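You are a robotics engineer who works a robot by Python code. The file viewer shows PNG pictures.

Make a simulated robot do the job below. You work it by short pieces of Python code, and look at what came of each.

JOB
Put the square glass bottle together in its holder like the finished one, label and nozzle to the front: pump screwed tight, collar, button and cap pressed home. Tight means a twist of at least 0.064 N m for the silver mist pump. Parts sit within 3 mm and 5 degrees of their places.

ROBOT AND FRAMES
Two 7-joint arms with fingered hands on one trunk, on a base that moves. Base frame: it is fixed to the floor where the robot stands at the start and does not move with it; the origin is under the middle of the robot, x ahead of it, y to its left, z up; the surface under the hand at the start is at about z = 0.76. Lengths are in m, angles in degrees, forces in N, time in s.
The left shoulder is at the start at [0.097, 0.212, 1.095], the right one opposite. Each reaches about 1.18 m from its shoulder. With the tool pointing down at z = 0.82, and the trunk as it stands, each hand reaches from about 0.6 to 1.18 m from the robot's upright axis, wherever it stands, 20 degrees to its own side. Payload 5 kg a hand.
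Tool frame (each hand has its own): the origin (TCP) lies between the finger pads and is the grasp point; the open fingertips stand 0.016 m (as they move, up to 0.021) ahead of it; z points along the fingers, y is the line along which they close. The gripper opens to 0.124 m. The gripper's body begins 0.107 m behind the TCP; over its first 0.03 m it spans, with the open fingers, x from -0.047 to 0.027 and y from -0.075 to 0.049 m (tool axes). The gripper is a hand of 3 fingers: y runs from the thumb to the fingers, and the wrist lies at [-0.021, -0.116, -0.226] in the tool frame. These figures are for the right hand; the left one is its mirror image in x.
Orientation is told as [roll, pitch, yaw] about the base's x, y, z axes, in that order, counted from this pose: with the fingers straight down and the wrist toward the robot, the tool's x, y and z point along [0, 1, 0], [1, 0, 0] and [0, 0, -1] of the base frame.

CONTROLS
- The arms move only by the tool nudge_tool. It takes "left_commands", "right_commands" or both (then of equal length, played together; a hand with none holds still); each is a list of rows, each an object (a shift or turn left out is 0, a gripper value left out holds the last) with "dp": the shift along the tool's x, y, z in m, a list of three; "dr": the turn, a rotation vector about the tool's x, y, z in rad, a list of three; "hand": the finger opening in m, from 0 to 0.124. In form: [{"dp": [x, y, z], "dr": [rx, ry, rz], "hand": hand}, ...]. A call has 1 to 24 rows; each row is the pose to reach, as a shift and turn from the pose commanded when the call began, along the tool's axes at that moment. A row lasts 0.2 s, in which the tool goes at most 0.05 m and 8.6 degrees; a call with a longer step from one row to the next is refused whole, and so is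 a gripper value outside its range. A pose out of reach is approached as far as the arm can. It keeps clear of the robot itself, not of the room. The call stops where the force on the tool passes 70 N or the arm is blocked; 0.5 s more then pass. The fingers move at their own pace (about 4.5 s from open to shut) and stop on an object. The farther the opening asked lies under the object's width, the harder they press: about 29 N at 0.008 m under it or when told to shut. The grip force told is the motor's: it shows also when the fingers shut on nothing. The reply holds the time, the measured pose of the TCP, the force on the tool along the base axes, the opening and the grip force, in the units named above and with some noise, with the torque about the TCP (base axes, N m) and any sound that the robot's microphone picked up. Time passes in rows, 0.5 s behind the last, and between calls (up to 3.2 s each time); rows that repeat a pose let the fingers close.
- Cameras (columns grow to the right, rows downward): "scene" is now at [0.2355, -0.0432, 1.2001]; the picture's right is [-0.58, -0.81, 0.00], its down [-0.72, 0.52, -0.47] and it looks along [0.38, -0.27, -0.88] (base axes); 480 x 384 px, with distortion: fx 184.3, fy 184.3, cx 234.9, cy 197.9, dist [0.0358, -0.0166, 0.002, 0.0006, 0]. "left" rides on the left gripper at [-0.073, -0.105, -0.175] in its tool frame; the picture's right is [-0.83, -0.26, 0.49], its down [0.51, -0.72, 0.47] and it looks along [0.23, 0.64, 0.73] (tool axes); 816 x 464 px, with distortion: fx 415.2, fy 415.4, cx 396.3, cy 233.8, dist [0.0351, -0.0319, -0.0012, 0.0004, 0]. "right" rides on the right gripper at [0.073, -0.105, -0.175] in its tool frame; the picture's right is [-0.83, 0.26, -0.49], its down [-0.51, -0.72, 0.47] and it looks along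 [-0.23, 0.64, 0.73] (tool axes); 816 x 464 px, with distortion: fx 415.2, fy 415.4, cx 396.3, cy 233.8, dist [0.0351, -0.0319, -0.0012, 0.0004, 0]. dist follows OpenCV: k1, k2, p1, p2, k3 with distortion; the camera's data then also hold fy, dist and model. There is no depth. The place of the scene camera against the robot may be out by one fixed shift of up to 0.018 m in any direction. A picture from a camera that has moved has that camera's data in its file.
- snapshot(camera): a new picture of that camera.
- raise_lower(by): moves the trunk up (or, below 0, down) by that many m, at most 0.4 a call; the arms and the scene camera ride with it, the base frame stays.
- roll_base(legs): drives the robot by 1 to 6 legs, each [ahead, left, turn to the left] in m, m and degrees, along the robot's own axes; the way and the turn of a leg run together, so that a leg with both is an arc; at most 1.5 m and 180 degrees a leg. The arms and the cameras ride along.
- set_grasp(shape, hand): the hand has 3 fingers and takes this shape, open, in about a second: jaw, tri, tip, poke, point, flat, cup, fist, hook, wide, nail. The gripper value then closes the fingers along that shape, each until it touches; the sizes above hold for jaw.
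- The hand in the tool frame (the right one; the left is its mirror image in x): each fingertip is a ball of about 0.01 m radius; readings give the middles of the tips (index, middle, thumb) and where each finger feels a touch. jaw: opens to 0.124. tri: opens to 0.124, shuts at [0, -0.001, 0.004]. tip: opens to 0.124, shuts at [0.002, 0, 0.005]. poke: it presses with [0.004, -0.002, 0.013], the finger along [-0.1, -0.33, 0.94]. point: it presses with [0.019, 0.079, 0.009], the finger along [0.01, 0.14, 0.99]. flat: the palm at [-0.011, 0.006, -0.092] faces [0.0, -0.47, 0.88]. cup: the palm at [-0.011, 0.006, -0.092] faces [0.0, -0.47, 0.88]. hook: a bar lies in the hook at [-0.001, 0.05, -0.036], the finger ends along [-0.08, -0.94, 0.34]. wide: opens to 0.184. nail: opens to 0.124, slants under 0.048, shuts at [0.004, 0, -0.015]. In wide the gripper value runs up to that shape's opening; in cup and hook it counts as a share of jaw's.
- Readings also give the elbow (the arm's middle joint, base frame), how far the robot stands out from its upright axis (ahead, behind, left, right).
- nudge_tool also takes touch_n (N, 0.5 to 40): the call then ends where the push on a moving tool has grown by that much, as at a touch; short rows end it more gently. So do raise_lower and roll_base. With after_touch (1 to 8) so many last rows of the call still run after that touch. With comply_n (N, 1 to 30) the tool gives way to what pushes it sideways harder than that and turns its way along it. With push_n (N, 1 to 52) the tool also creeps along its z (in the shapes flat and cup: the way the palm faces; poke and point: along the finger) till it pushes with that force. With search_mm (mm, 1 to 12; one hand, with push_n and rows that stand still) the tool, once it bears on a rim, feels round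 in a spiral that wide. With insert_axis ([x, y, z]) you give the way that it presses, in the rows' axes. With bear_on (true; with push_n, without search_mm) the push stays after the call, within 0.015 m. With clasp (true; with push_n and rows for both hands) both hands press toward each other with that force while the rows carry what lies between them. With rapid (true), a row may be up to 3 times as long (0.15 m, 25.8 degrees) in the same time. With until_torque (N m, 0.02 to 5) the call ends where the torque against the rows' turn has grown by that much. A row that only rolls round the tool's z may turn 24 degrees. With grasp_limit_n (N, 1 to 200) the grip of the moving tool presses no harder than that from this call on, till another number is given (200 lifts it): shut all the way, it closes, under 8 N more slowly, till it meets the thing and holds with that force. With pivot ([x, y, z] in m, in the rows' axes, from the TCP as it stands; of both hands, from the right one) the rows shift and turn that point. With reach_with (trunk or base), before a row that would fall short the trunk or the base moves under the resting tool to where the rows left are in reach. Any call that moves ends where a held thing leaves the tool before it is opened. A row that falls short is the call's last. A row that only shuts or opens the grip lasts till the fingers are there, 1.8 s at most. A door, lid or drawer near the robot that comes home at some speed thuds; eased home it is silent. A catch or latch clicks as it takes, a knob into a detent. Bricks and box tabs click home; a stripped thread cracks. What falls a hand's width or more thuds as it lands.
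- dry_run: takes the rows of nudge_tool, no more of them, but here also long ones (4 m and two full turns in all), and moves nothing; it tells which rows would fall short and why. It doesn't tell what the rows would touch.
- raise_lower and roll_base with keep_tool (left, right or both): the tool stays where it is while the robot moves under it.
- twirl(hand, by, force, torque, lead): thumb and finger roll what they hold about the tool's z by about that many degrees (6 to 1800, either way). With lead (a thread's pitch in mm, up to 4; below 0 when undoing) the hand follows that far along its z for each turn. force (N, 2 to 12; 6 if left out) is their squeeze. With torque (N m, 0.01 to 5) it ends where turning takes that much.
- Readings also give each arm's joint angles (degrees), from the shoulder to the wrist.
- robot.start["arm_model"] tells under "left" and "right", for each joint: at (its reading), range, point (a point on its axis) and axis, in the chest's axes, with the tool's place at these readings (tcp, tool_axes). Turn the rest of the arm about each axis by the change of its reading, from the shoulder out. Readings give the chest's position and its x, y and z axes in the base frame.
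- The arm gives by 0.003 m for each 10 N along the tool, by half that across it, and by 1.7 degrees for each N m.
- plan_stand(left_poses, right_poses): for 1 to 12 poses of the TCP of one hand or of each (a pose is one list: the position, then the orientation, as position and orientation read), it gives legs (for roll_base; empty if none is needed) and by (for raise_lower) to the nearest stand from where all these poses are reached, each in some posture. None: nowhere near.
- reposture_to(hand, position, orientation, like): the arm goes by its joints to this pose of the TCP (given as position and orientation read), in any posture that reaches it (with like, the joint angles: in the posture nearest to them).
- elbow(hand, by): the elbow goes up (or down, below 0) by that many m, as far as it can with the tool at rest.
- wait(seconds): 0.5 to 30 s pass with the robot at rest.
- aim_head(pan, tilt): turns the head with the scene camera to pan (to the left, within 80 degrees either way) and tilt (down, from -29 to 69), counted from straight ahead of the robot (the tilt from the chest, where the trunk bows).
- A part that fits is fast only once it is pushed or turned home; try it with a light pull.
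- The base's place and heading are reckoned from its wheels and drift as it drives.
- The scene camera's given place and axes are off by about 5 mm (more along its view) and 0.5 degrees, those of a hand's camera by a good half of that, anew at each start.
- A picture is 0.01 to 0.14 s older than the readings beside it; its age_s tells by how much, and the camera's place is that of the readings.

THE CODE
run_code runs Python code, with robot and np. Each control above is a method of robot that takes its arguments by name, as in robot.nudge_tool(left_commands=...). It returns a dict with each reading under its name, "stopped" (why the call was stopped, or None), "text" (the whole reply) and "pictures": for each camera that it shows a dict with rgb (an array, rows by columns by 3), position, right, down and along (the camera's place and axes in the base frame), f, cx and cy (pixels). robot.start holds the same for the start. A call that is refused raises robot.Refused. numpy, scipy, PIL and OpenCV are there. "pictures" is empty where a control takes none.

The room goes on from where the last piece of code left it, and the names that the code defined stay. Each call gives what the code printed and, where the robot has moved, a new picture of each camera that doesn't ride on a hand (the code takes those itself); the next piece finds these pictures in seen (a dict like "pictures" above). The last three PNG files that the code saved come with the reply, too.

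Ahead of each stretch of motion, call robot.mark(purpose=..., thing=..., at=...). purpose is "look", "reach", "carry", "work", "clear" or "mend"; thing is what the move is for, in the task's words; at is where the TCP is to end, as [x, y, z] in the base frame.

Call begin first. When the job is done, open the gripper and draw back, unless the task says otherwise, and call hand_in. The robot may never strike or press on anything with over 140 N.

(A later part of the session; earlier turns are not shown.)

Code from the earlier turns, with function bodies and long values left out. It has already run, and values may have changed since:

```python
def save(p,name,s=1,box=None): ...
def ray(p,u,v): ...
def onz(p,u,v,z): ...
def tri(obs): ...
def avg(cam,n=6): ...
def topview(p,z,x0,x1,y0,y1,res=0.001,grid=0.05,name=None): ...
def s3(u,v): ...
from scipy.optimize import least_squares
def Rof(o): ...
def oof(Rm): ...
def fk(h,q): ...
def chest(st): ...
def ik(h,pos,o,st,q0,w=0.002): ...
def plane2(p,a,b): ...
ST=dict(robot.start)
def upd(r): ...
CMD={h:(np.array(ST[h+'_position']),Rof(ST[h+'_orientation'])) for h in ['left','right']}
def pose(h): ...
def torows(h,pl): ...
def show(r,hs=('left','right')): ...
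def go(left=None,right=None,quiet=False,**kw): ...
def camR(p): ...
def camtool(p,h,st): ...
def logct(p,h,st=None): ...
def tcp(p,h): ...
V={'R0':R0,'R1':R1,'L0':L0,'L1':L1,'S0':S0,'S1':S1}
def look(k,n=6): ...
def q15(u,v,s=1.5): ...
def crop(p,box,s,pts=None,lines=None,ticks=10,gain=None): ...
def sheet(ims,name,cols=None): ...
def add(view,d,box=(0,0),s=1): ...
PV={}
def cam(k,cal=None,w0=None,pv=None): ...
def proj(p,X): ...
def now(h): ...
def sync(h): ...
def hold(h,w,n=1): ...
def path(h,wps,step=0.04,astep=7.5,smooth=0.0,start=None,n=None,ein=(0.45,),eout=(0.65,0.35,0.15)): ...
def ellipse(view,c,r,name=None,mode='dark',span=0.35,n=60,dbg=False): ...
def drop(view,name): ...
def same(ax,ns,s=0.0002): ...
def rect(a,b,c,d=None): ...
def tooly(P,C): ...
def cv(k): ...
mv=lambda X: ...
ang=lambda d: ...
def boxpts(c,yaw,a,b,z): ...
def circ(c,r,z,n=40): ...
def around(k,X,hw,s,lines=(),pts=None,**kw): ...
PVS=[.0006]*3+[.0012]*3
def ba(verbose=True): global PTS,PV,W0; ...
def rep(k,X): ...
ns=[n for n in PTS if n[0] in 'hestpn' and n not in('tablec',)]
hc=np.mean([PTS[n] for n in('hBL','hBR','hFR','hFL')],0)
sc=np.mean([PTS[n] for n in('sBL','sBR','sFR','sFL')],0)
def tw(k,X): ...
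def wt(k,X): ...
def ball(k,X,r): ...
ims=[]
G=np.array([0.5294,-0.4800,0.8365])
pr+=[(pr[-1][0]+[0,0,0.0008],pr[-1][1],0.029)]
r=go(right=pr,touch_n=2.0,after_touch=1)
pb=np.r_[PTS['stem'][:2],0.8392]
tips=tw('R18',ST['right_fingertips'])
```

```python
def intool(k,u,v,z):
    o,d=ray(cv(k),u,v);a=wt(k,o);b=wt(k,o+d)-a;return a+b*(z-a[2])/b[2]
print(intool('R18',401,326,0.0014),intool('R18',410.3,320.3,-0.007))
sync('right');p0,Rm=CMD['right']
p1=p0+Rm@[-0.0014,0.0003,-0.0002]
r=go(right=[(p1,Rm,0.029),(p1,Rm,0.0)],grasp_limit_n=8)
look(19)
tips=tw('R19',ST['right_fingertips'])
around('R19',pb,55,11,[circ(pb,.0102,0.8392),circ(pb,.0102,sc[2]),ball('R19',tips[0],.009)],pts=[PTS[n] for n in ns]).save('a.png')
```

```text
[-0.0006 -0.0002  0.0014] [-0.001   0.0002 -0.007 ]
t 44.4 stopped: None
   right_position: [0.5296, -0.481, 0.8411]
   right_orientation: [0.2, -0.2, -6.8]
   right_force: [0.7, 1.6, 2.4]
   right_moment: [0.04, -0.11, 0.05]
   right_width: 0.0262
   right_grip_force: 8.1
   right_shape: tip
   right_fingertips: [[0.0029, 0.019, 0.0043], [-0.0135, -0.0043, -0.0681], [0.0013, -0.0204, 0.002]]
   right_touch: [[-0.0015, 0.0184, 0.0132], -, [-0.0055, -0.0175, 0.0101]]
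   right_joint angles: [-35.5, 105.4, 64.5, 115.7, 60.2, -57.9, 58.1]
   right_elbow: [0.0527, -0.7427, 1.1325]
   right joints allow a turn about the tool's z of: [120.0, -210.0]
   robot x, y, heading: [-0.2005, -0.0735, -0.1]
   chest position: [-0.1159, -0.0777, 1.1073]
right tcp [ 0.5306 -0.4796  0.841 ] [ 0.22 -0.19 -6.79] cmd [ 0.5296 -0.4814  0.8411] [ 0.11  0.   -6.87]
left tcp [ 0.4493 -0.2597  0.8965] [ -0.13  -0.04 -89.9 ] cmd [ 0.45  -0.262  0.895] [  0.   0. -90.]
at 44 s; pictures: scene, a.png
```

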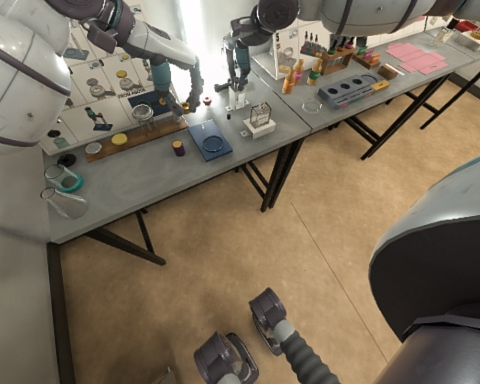

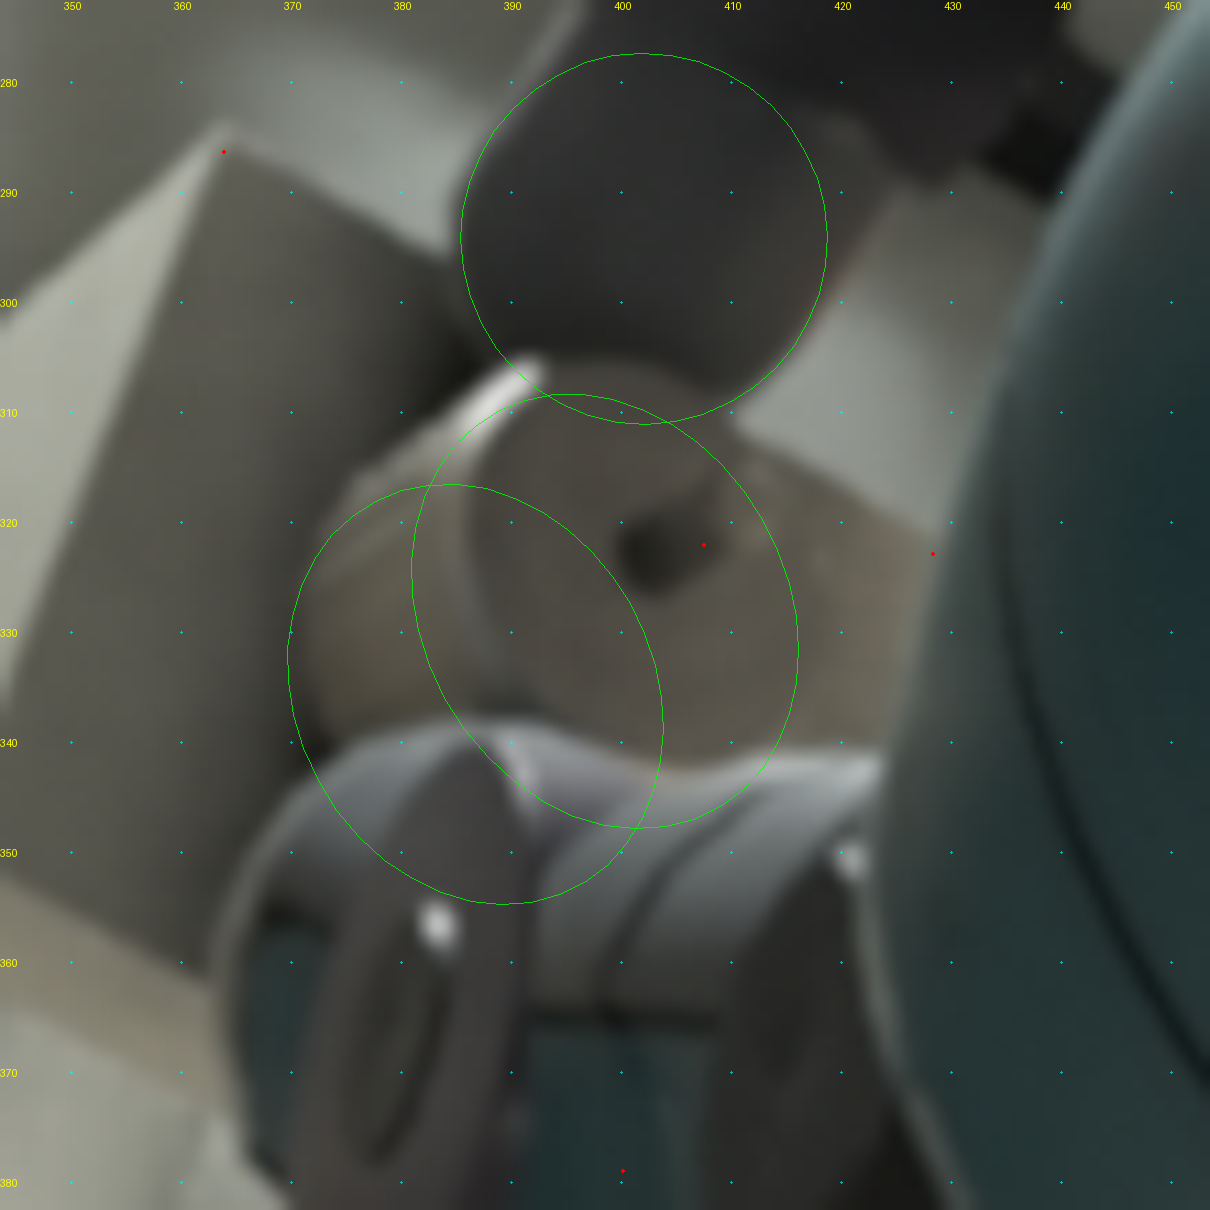

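```python
p0,Rm=CMD['right']
p1=p0+Rm@[-0.0003,0,-0.0008]
r=go(right=[(p1,Rm,0.0)]*3,grasp_limit_n=8)
look(20)
tips=tw('R20',ST['right_fingertips'])
around('R20',pb,55,11,[circ(pb,.0102,0.8392),circ(pb,.0102,sc[2]),ball('R20',tips[0],.009)],pts=[PTS[n] for n in ns]).save('a.png')
around('S20',pb,30,16,ticks=0).save('b.png')
```

```text
t 45.2 stopped: None
   right_position: [0.5292, -0.4813, 0.8413]
   right_orientation: [0.2, -0.1, -6.8]
   right_force: [2.8, 1.6, 0.2]
   right_mean force: [1.59, 2.15, 1.02]
   right_moment: [0.02, -0.06, 0.01]
   right_width: 0.026
   right_grip_force: 8.3
   right_shape: tip
   right_fingertips: [[0.0029, 0.019, 0.0043], [-0.0131, -0.0031, -0.0705], [0.0013, -0.0204, 0.002]]
   right_touch: [[-0.0024, 0.0181, 0.0122], -, [-0.0051, -0.0171, 0.01]]
   right_joint angles: [-35.4, 105.4, 64.5, 115.7, 60.3, -57.9, 58.0]
   right_elbow: [0.0504, -0.7413, 1.1298]
   right joints allow a turn about the tool's z of: [120.0, -210.0]
   robot x, y, heading: [-0.2004, -0.0735, -0.1]
   chest position: [-0.1157, -0.0779, 1.1073]
right tcp [ 0.5302 -0.4799  0.8412] [ 0.23 -0.15 -6.77] cmd [ 0.5296 -0.4817  0.8419] [ 0.11  0.   -6.87]
left tcp [ 0.4495 -0.2599  0.8965] [ -0.14  -0.04 -89.91] cmd [ 0.45  -0.262  0.895] [  0.   0. -90.]
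at 45 s; pictures: scene, a.png, b.png
```

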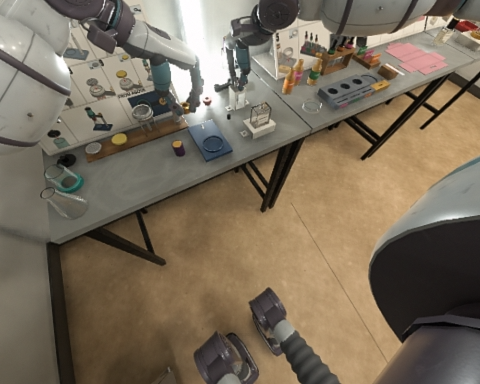

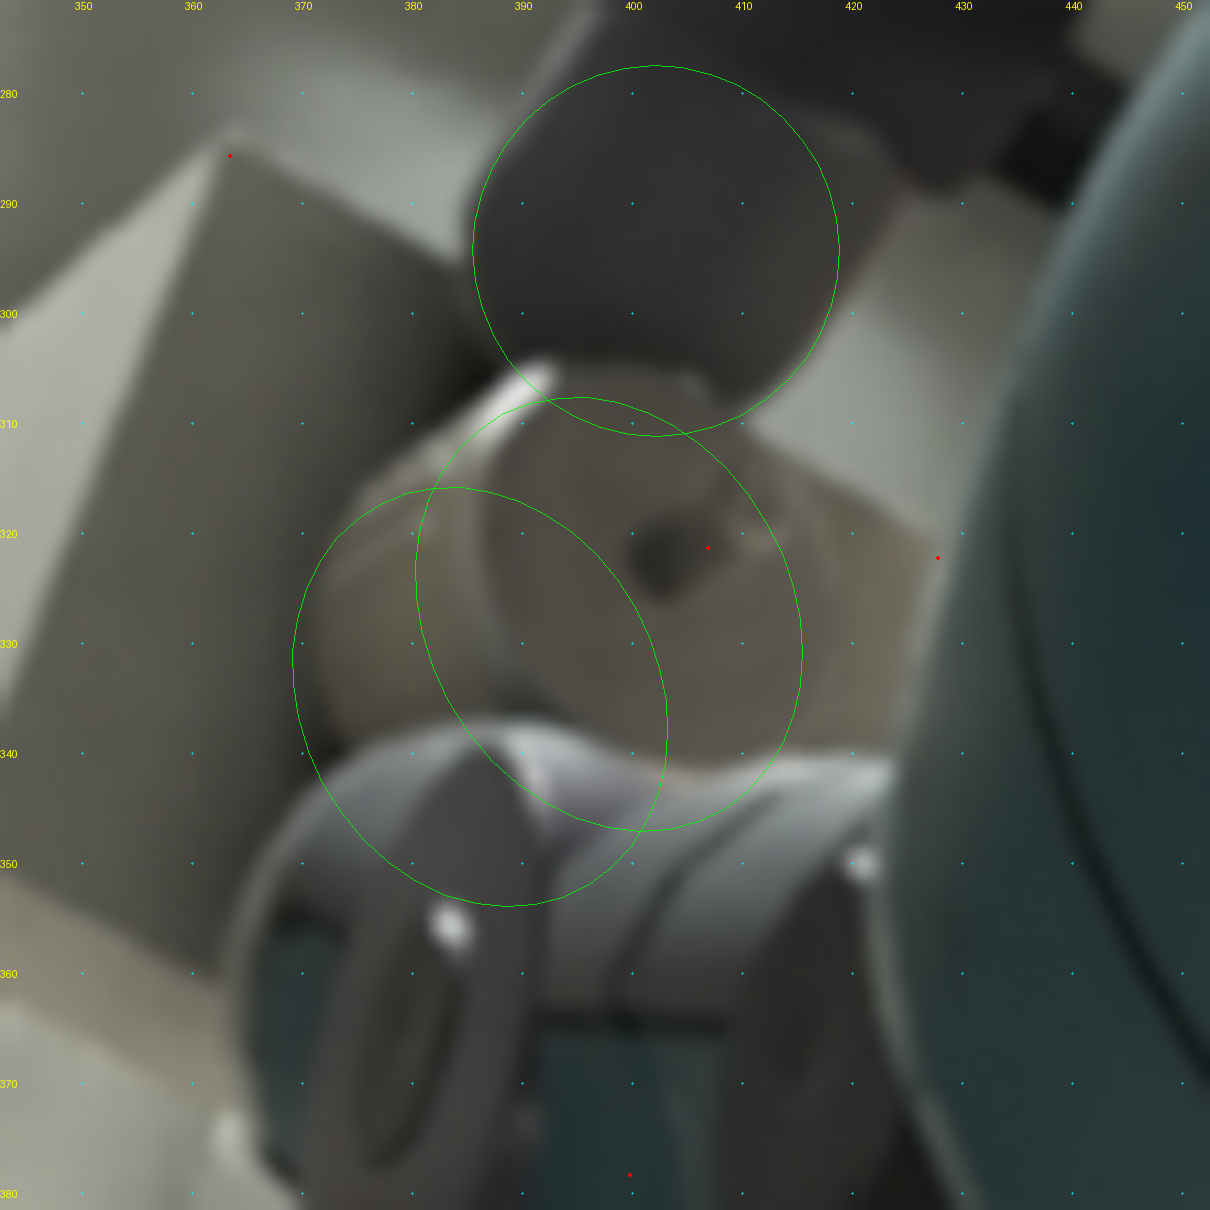

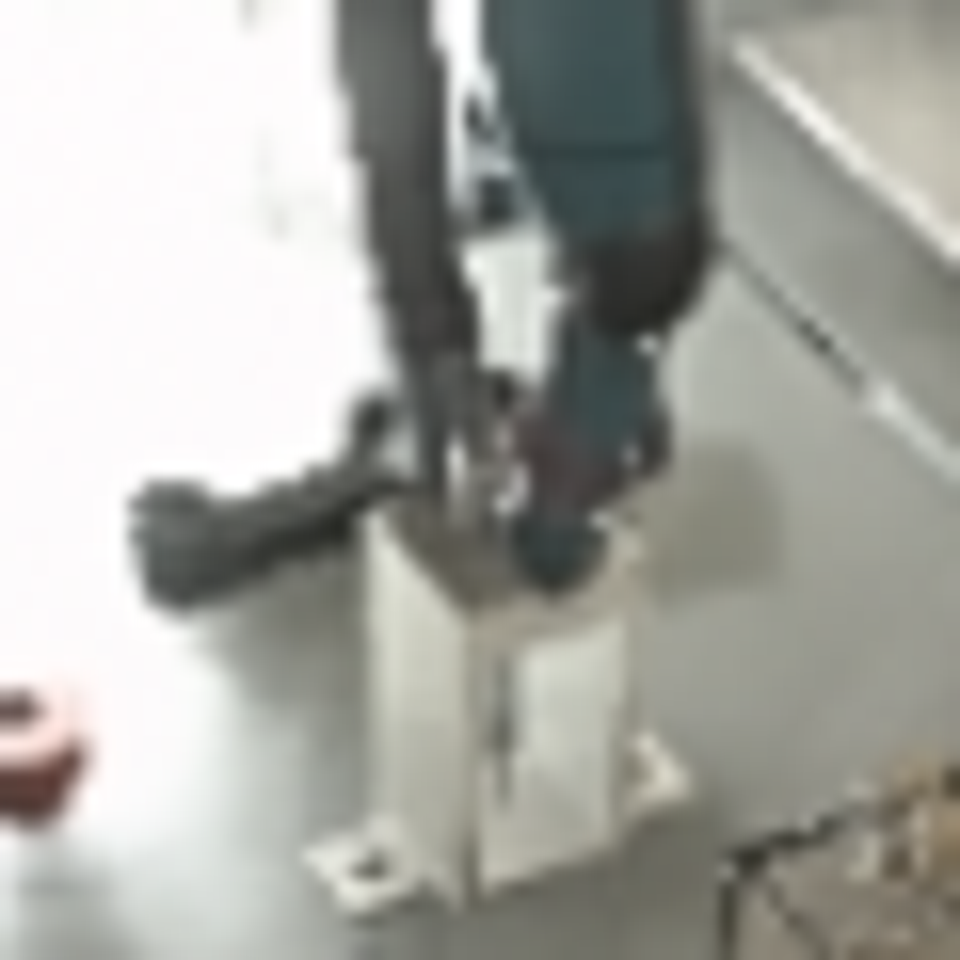

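```python
p0,Rm=CMD['right']
robot.mark(purpose='carry',thing='silver mist pump',at=[0.394,-0.468,0.857])
r=go(right=[(p0+[0.0002,0.0003,z],Rm,0.0) for z in(0.001,0.002,0.0035,0.005,0.007)])
look(21)
tips=tw('R21',ST['right_fingertips'])
sheet([crop(V[k],(320,270,440,390),7) for k in('R20','R21')],'a.png')
around('S21',pb,30,16,ticks=0).save('b.png')
```

```text
t 46.7 stopped: None
   right_position: [0.5313, -0.4816, 0.8474]
   right_orientation: [0.1, -0.1, -6.8]
   right_force: [0.2, 0.7, -0.2]
   right_moment: [0.0, 0.01, 0.01]
   right_width: 0.0221
   right_grip_force: 3.4
   right_shape: tip
   right_fingertips: [[0.0023, 0.0175, 0.0057], [-0.013, -0.0036, -0.0672], [0.0001, -0.02, 0.0034]]
   right_touch: [[0.0014, 0.0102, 0.0045], -, [-0.0008, -0.0093, 0.0028]]
   right_joint angles: [-34.8, 105.5, 64.6, 115.7, 60.9, -58.5, 57.7]
   right_elbow: [0.0545, -0.7457, 1.1349]
   right joints allow a turn about the tool's z of: [120.0, -210.0]
   robot x, y, heading: [-0.2004, -0.0735, -0.1]
   chest position: [-0.1159, -0.0781, 1.1073]
right tcp [ 0.5296 -0.4806  0.8469] [ 0.13 -0.02 -6.77] cmd [ 0.5298 -0.4814  0.8489] [ 0.11  0.   -6.87]
left tcp [ 0.4494 -0.26    0.8964] [ -0.14  -0.02 -89.91] cmd [ 0.45  -0.262  0.895] [  0.   0. -90.]
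at 47 s; pictures: scene, a.png, b.png
```

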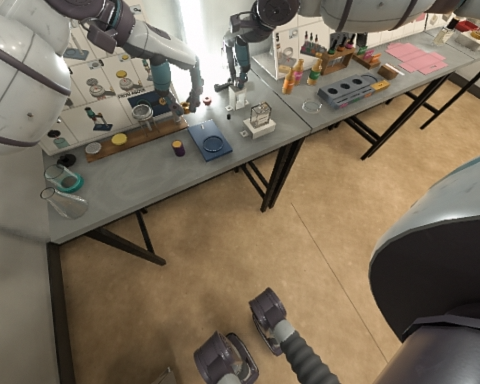

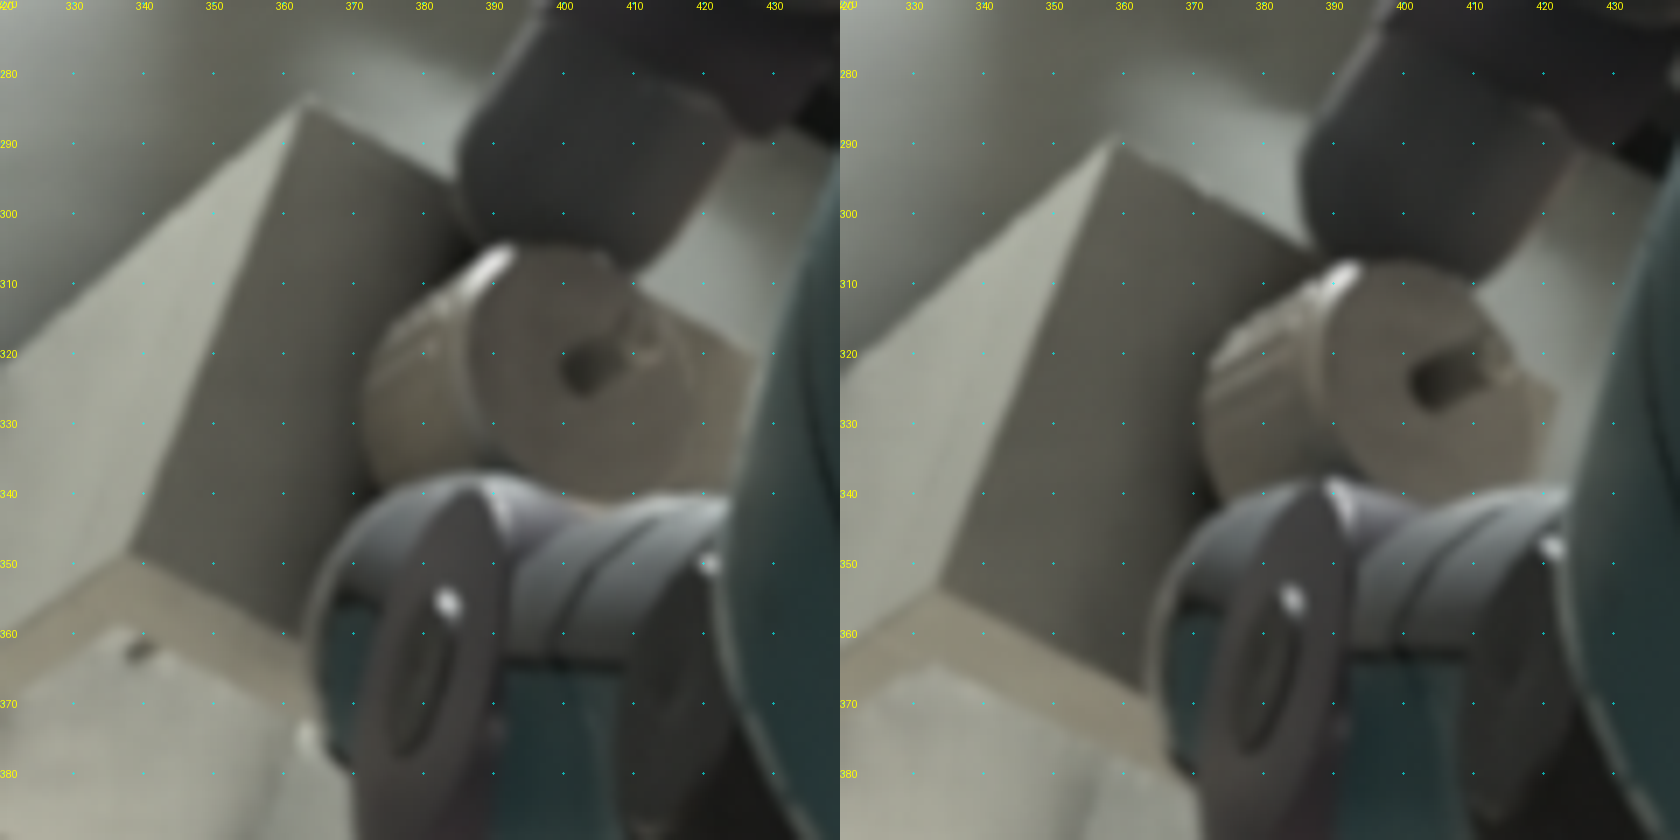

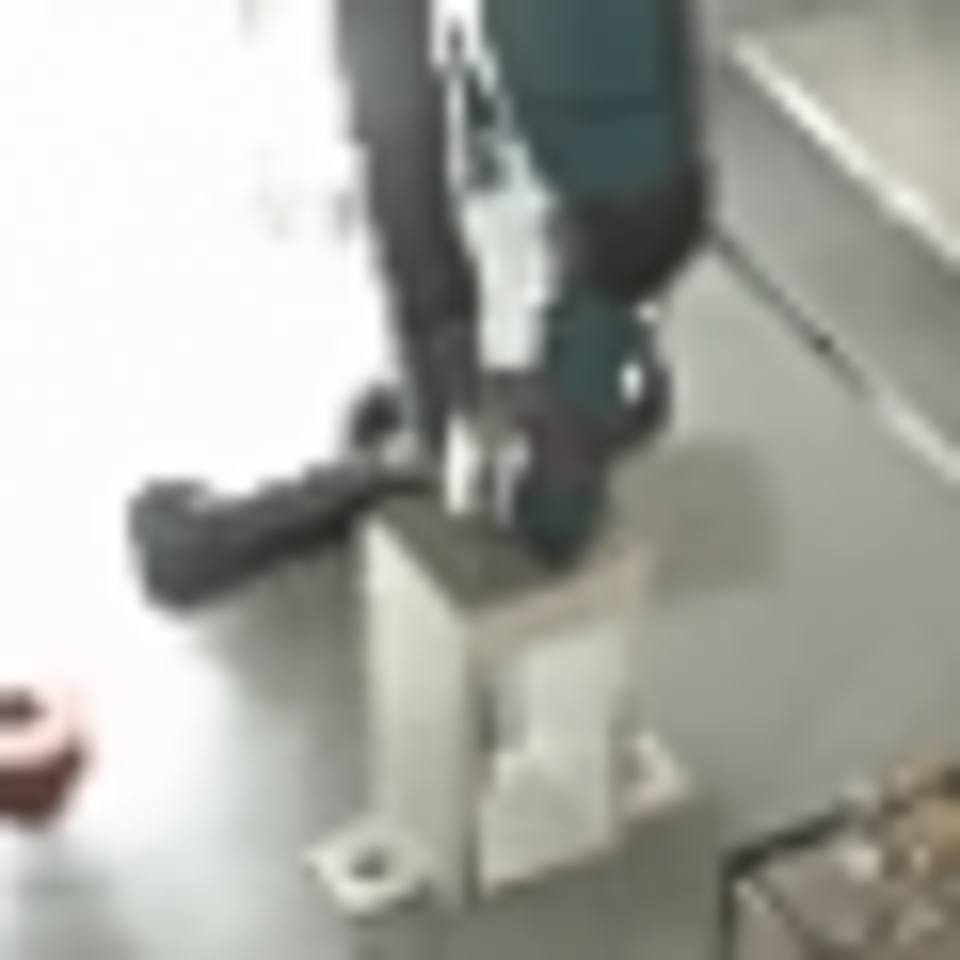

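```python
p0,Rm=CMD['right']
r=go(right=path('right',[(p0+[0,0,0.04],Rm,0.0)],step=0.007,ein=(0.4,0.7),eout=(0.6,0.3)),grasp_limit_n=8)
look(22)
crop(V['R22'],(300,280,440,400),10,pts=proj(cv('R22'),[PTS[n] for n in ns]+[sc])).save('a.png')
around('S22',pb,30,16,ticks=0).save('b.png');save(V['L22'],'l.png',1.5)
```

```text
t 48.7 stopped: None
   right_position: [0.5294, -0.4814, 0.8883]
   right_orientation: [0.1, -0.2, -6.8]
   right_force: [0.9, 0.4, -0.5]
   right_moment: [-0.02, -0.03, 0.01]
   right_width: 0.0189
   right_grip_force: 3.8
   right_shape: tip
   right_fingertips: [[0.0025, 0.0175, 0.0049], [-0.0132, -0.0029, -0.0664], [0.0013, -0.0196, 0.0034]]
   right_touch: [[0.0019, 0.0105, 0.0036], -, [-0.0004, -0.0104, 0.0025]]
   right_joint angles: [-31.1, 105.3, 65.5, 115.7, 64.8, -61.6, 55.2]
   right_elbow: [0.047, -0.7429, 1.1434]
   right joints allow a turn about the tool's z of: [130.0, -210.0]
   robot x, y, heading: [-0.2004, -0.0735, -0.1]
   chest position: [-0.1159, -0.0781, 1.1073]
right tcp [ 0.5297 -0.4809  0.889 ] [ 0.12 -0.03 -6.88] cmd [ 0.5298 -0.4814  0.8889] [ 0.11  0.   -6.87]
left tcp [ 0.4493 -0.26    0.8964] [ -0.15  -0.02 -89.91] cmd [ 0.45  -0.262  0.895] [  0.   0. -90.]
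at 49 s; pictures: scene, a.png, b.png, l.png
```

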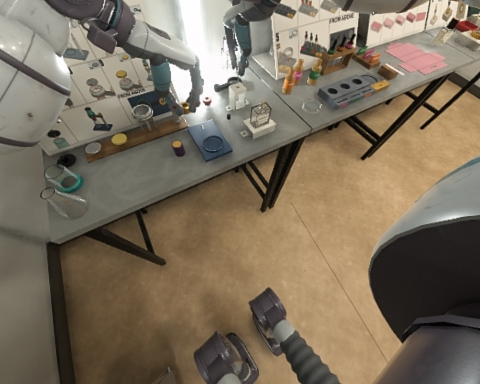

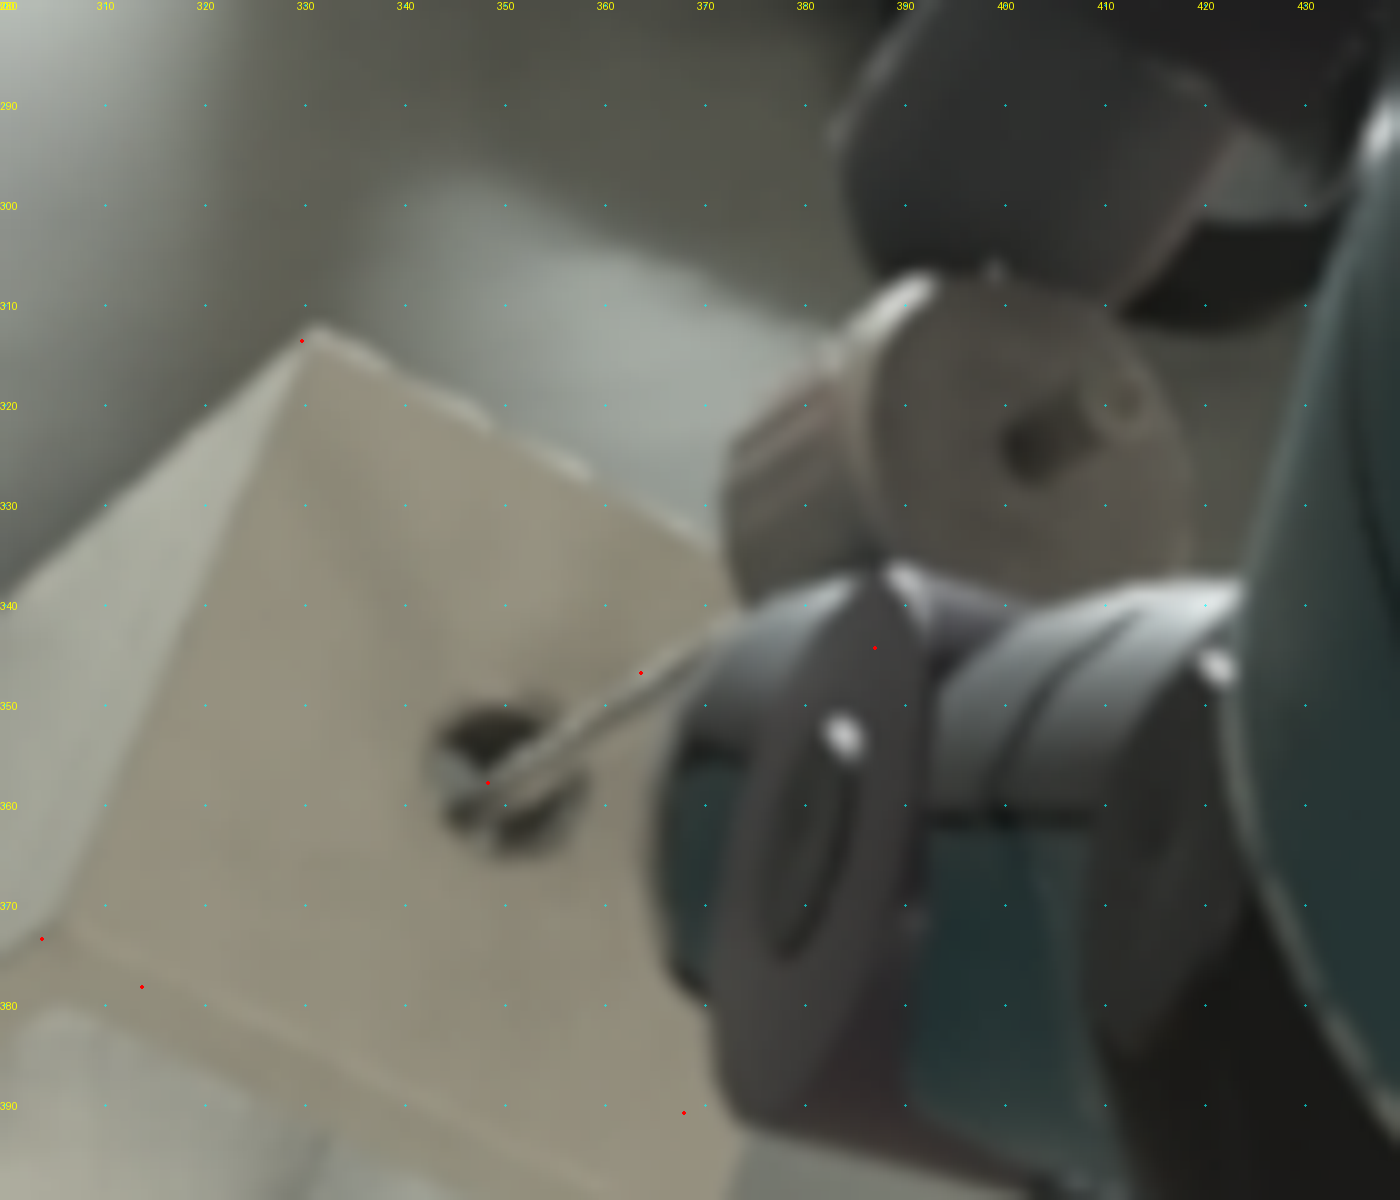

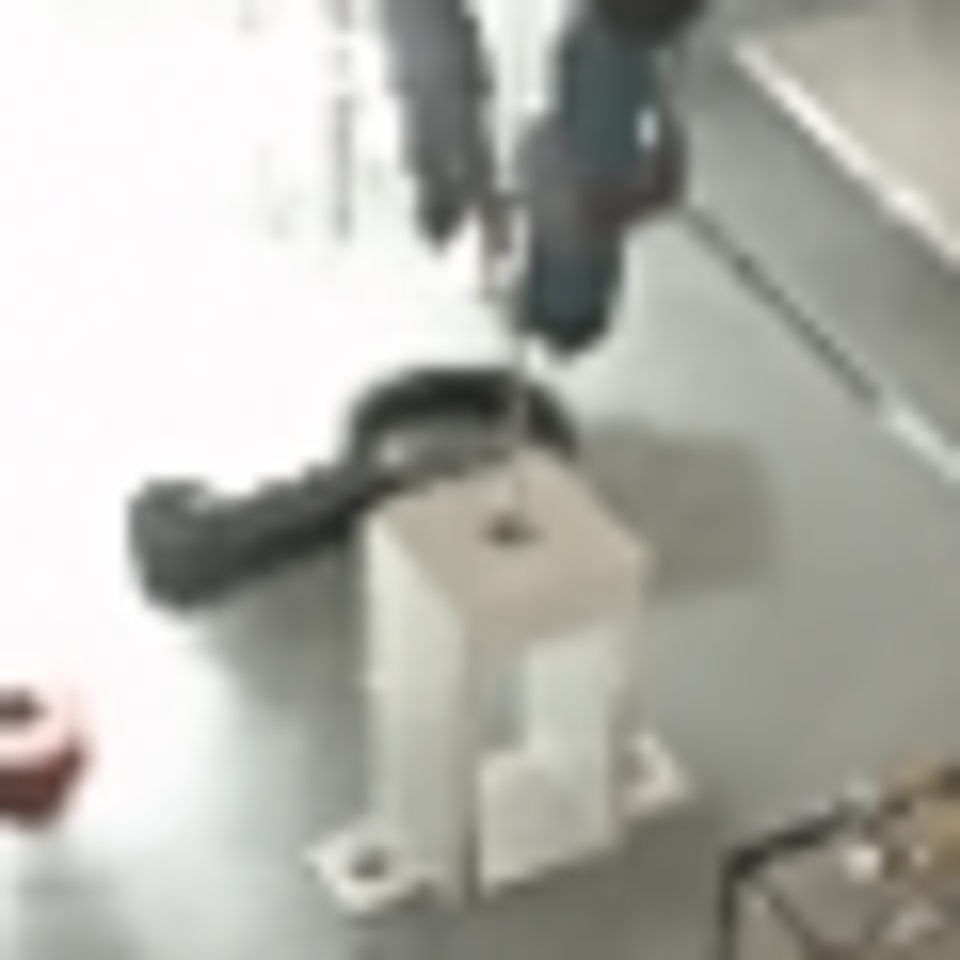

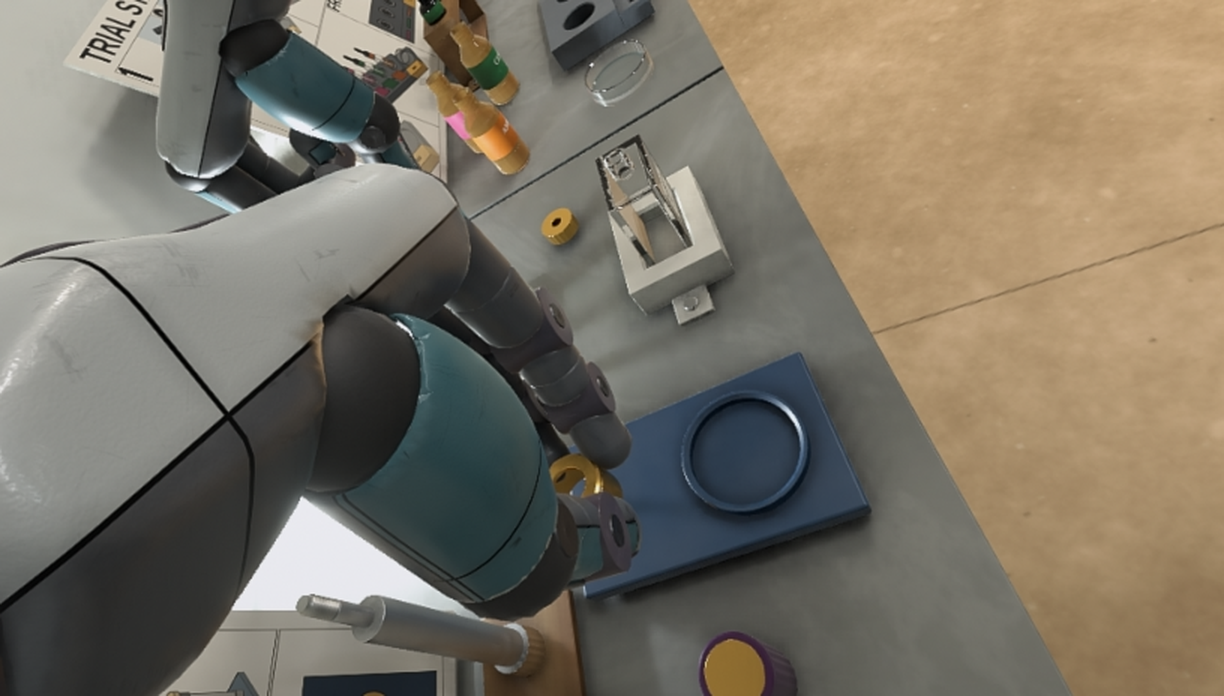

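```python
p0,Rm=CMD['right']
NK=np.array([0.3935,-0.4671])
T=np.array([0.3940,-0.4675,0.932])
pr=path('right',[([p0[0],p0[1],0.936],Rm),(T+[0.004,0,0.007],Rm),(T,Rm)],step=0.018,smooth=0.9,ein=(0.3,0.6),eout=(0.65,0.4,0.2,0.08))
r=go(right=pr)
look(23)
ns=[n for n in PTS if n[0] in 'hestpn' and n not in('tablec','tube','stem')]
ax=lambda z0,z1,c=NK:np.array([np.r_[c,z] for z in np.linspace(z0,z1,10)])
crop(V['R23'],(255,290,435,450),8,pts=proj(cv('R23'),[PTS[n] for n in ns])).save('a.png')
crop(V['L23'],(330,10,500,215),7,pts=proj(cv('L23'),[PTS[n] for n in ns])).save('b.png')
```

```text
t 52.0 stopped: None
   right_position: [0.3936, -0.4672, 0.932]
   right_orientation: [0.1, -0.2, -6.8]
   right_force: [0.4, -0.3, 0.6]
   right_moment: [0.04, -0.01, -0.02]
   right_width: 0.0189
   right_grip_force: 3.9
   right_shape: tip
   right_fingertips: [[0.0025, 0.0175, 0.0049], [-0.0132, -0.0029, -0.0664], [0.0013, -0.0196, 0.0034]]
   right_touch: [[0.0017, 0.0106, 0.0041], -, [0.0001, -0.0097, 0.0028]]
   right_joint angles: [-23.4, 91.7, 68.0, 134.2, 66.8, -73.6, 55.9]
   right_elbow: [-0.0574, -0.7687, 1.1124]
   right joints allow a turn about the tool's z of: [110.0, -220.0]
   robot x, y, heading: [-0.2004, -0.0735, -0.1]
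   chest position: [-0.1159, -0.0782, 1.1074]
right tcp [ 0.3929 -0.467   0.931 ] [ 0.21 -0.1  -6.89] cmd [ 0.394  -0.4675  0.932 ] [ 0.11  0.   -6.87]
left tcp [ 0.4493 -0.2601  0.8964] [ -0.15  -0.02 -89.9 ] cmd [ 0.45  -0.262  0.895] [  0.   0. -90.]
at 52 s; pictures: scene, a.png, b.png
```

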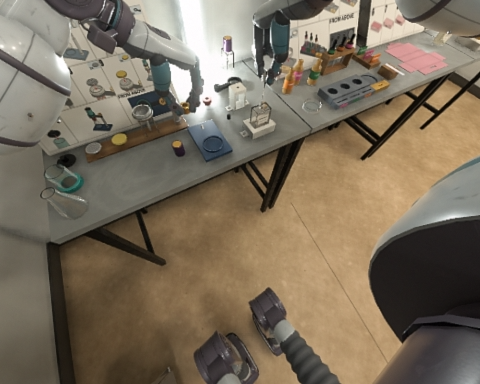

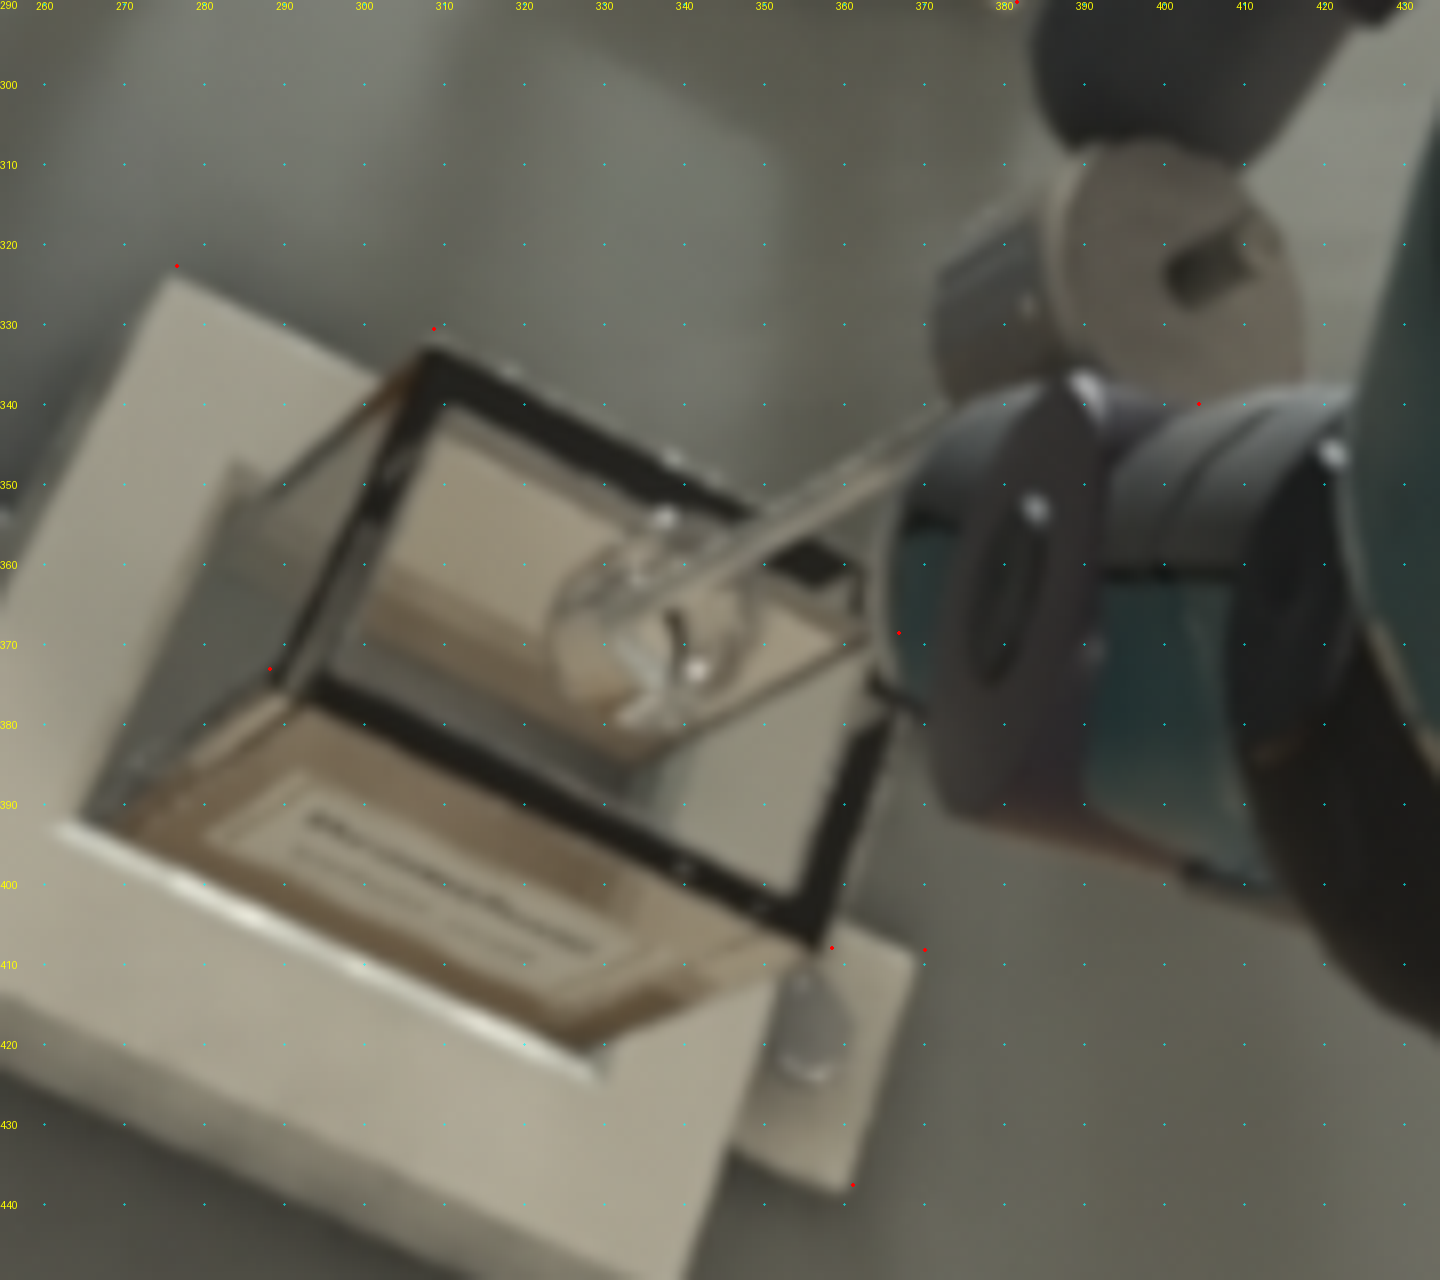

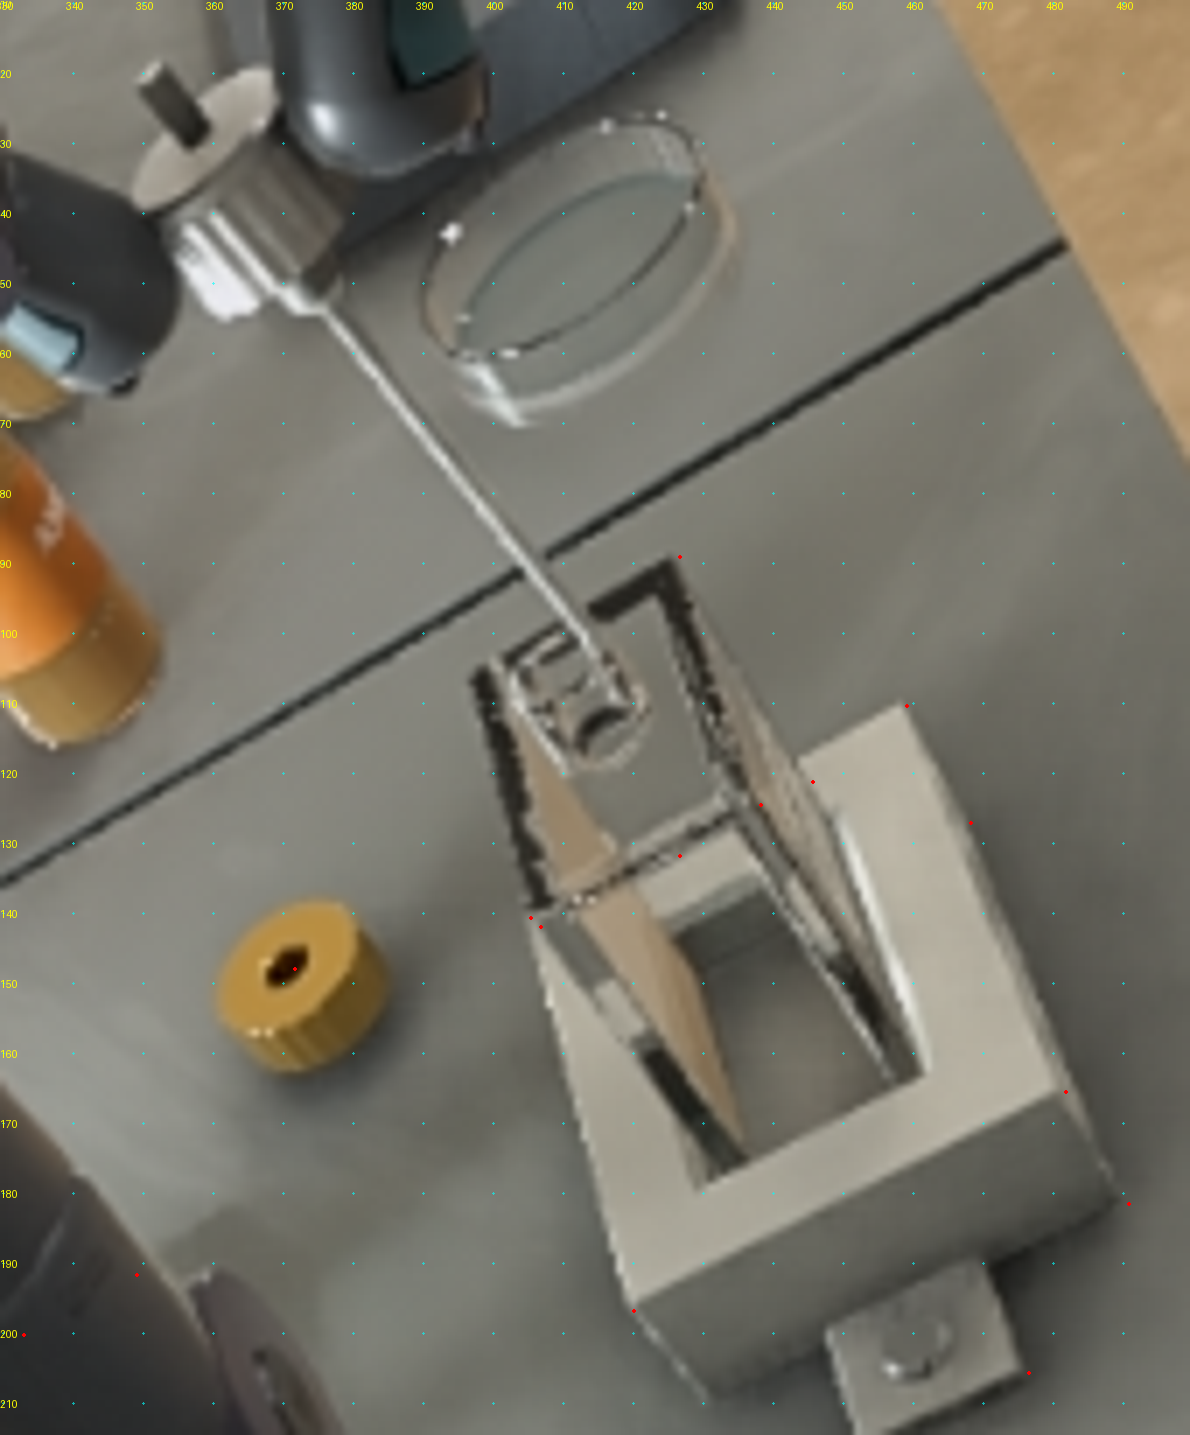

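```python
def fix(k,d):
    X=np.array([PTS[n] for n in d]);uv=np.array(list(d.values()),float)
    r=least_squares(lambda x:np.r_[((proj(cam(k,pv=x),X)-uv)/0.4).ravel(),x/PVS/1.3],np.zeros(6),x_scale=.001,loss='soft_l1',f_scale=2)
    PV[k]=r.x;print(k,'pose fix',(r.x*1000).round(1),'res',(r.fun[:-6]*.4).round(1))
fix('R23',dict(hBL=(275.5,323.2),nBL=(308,331.3),nFL=(287,374.3),nFR=(357.3,408.5),eRb=(369.5,409),eRf=(360.3,438.7)))
fix('L23',dict(hBL=(419.4,196),hFL=(480.8,165),hFR=(458.3,109.6),hBR=(404.7,140),hbFL=(489.8,181),nut=(370.6,147.5),eLf=(475.6,205),nFR=(425.8,88.7)))
tip,e=tri([(cv('R23'),329.5,366.3),(cv('L23'),418.3,109.7)]);print('tip',tip,e)
top,e=tri([(cv('R23'),412,319.8),(cv('L23'),351,20.4)]);print('stem top',top,e)
mid,e=tri([(cv('R23'),402,325),(cv('L23'),358,29.3)]);print('ring top',mid,e)
d=(tip-top)/np.linalg.norm(tip-top);print(d,np.degrees(np.arccos(-d[2])),np.linalg.norm(tip-top),wt('R23',mid),wt('R23',tip))
nk=(PTS['nBL']+PTS['nFR'])/2
sheet([around(k,nk+[0,0,.008],25,14,[circ(nk,.0072,.8383),circ(nk,.0072,.850),circ(nk,.005,.850)],pts=[tip],gain=True,ticks=5) for k in('L16','R12','L23','R23')],'a.png',2)
```

```text
R23 pose fix [ 0.5 -0.4  0.  -0.4 -0.6  0.1] res [ 0.2  0.2 -0.3  0.   0.2 -0.3  0.2  0.3 -0.2 -0.   0.  -0.2]
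L23 pose fix [-0.2  0.4 -0.3  1.   0.4 -0.3] res [-0.2  0.2  0.1 -0.1 -0.1  0.2 -0.1  0.1  0.1 -0.   0.3 -0.   0.1  0.
  0.  -0.2]
tip [ 0.3903 -0.462   0.8456] [array([-1.3,  2. ]), array([-1.6,  0.2])]
stem top [ 0.3949 -0.4697  0.9374] [array([ 0.4, -0.5]), array([0.4, 0. ])]
ring top [ 0.3942 -0.4684  0.9298] [array([ 0.3, -0.5]), array([0.4, 0. ])]
[-0.0504  0.0832 -0.9953] 5.580886586912106 0.09219269252893848 [-0.0008  0.0008  0.0013] [ 0.0048 -0.004   0.0855]
at 52 s; pictures: a.png
```

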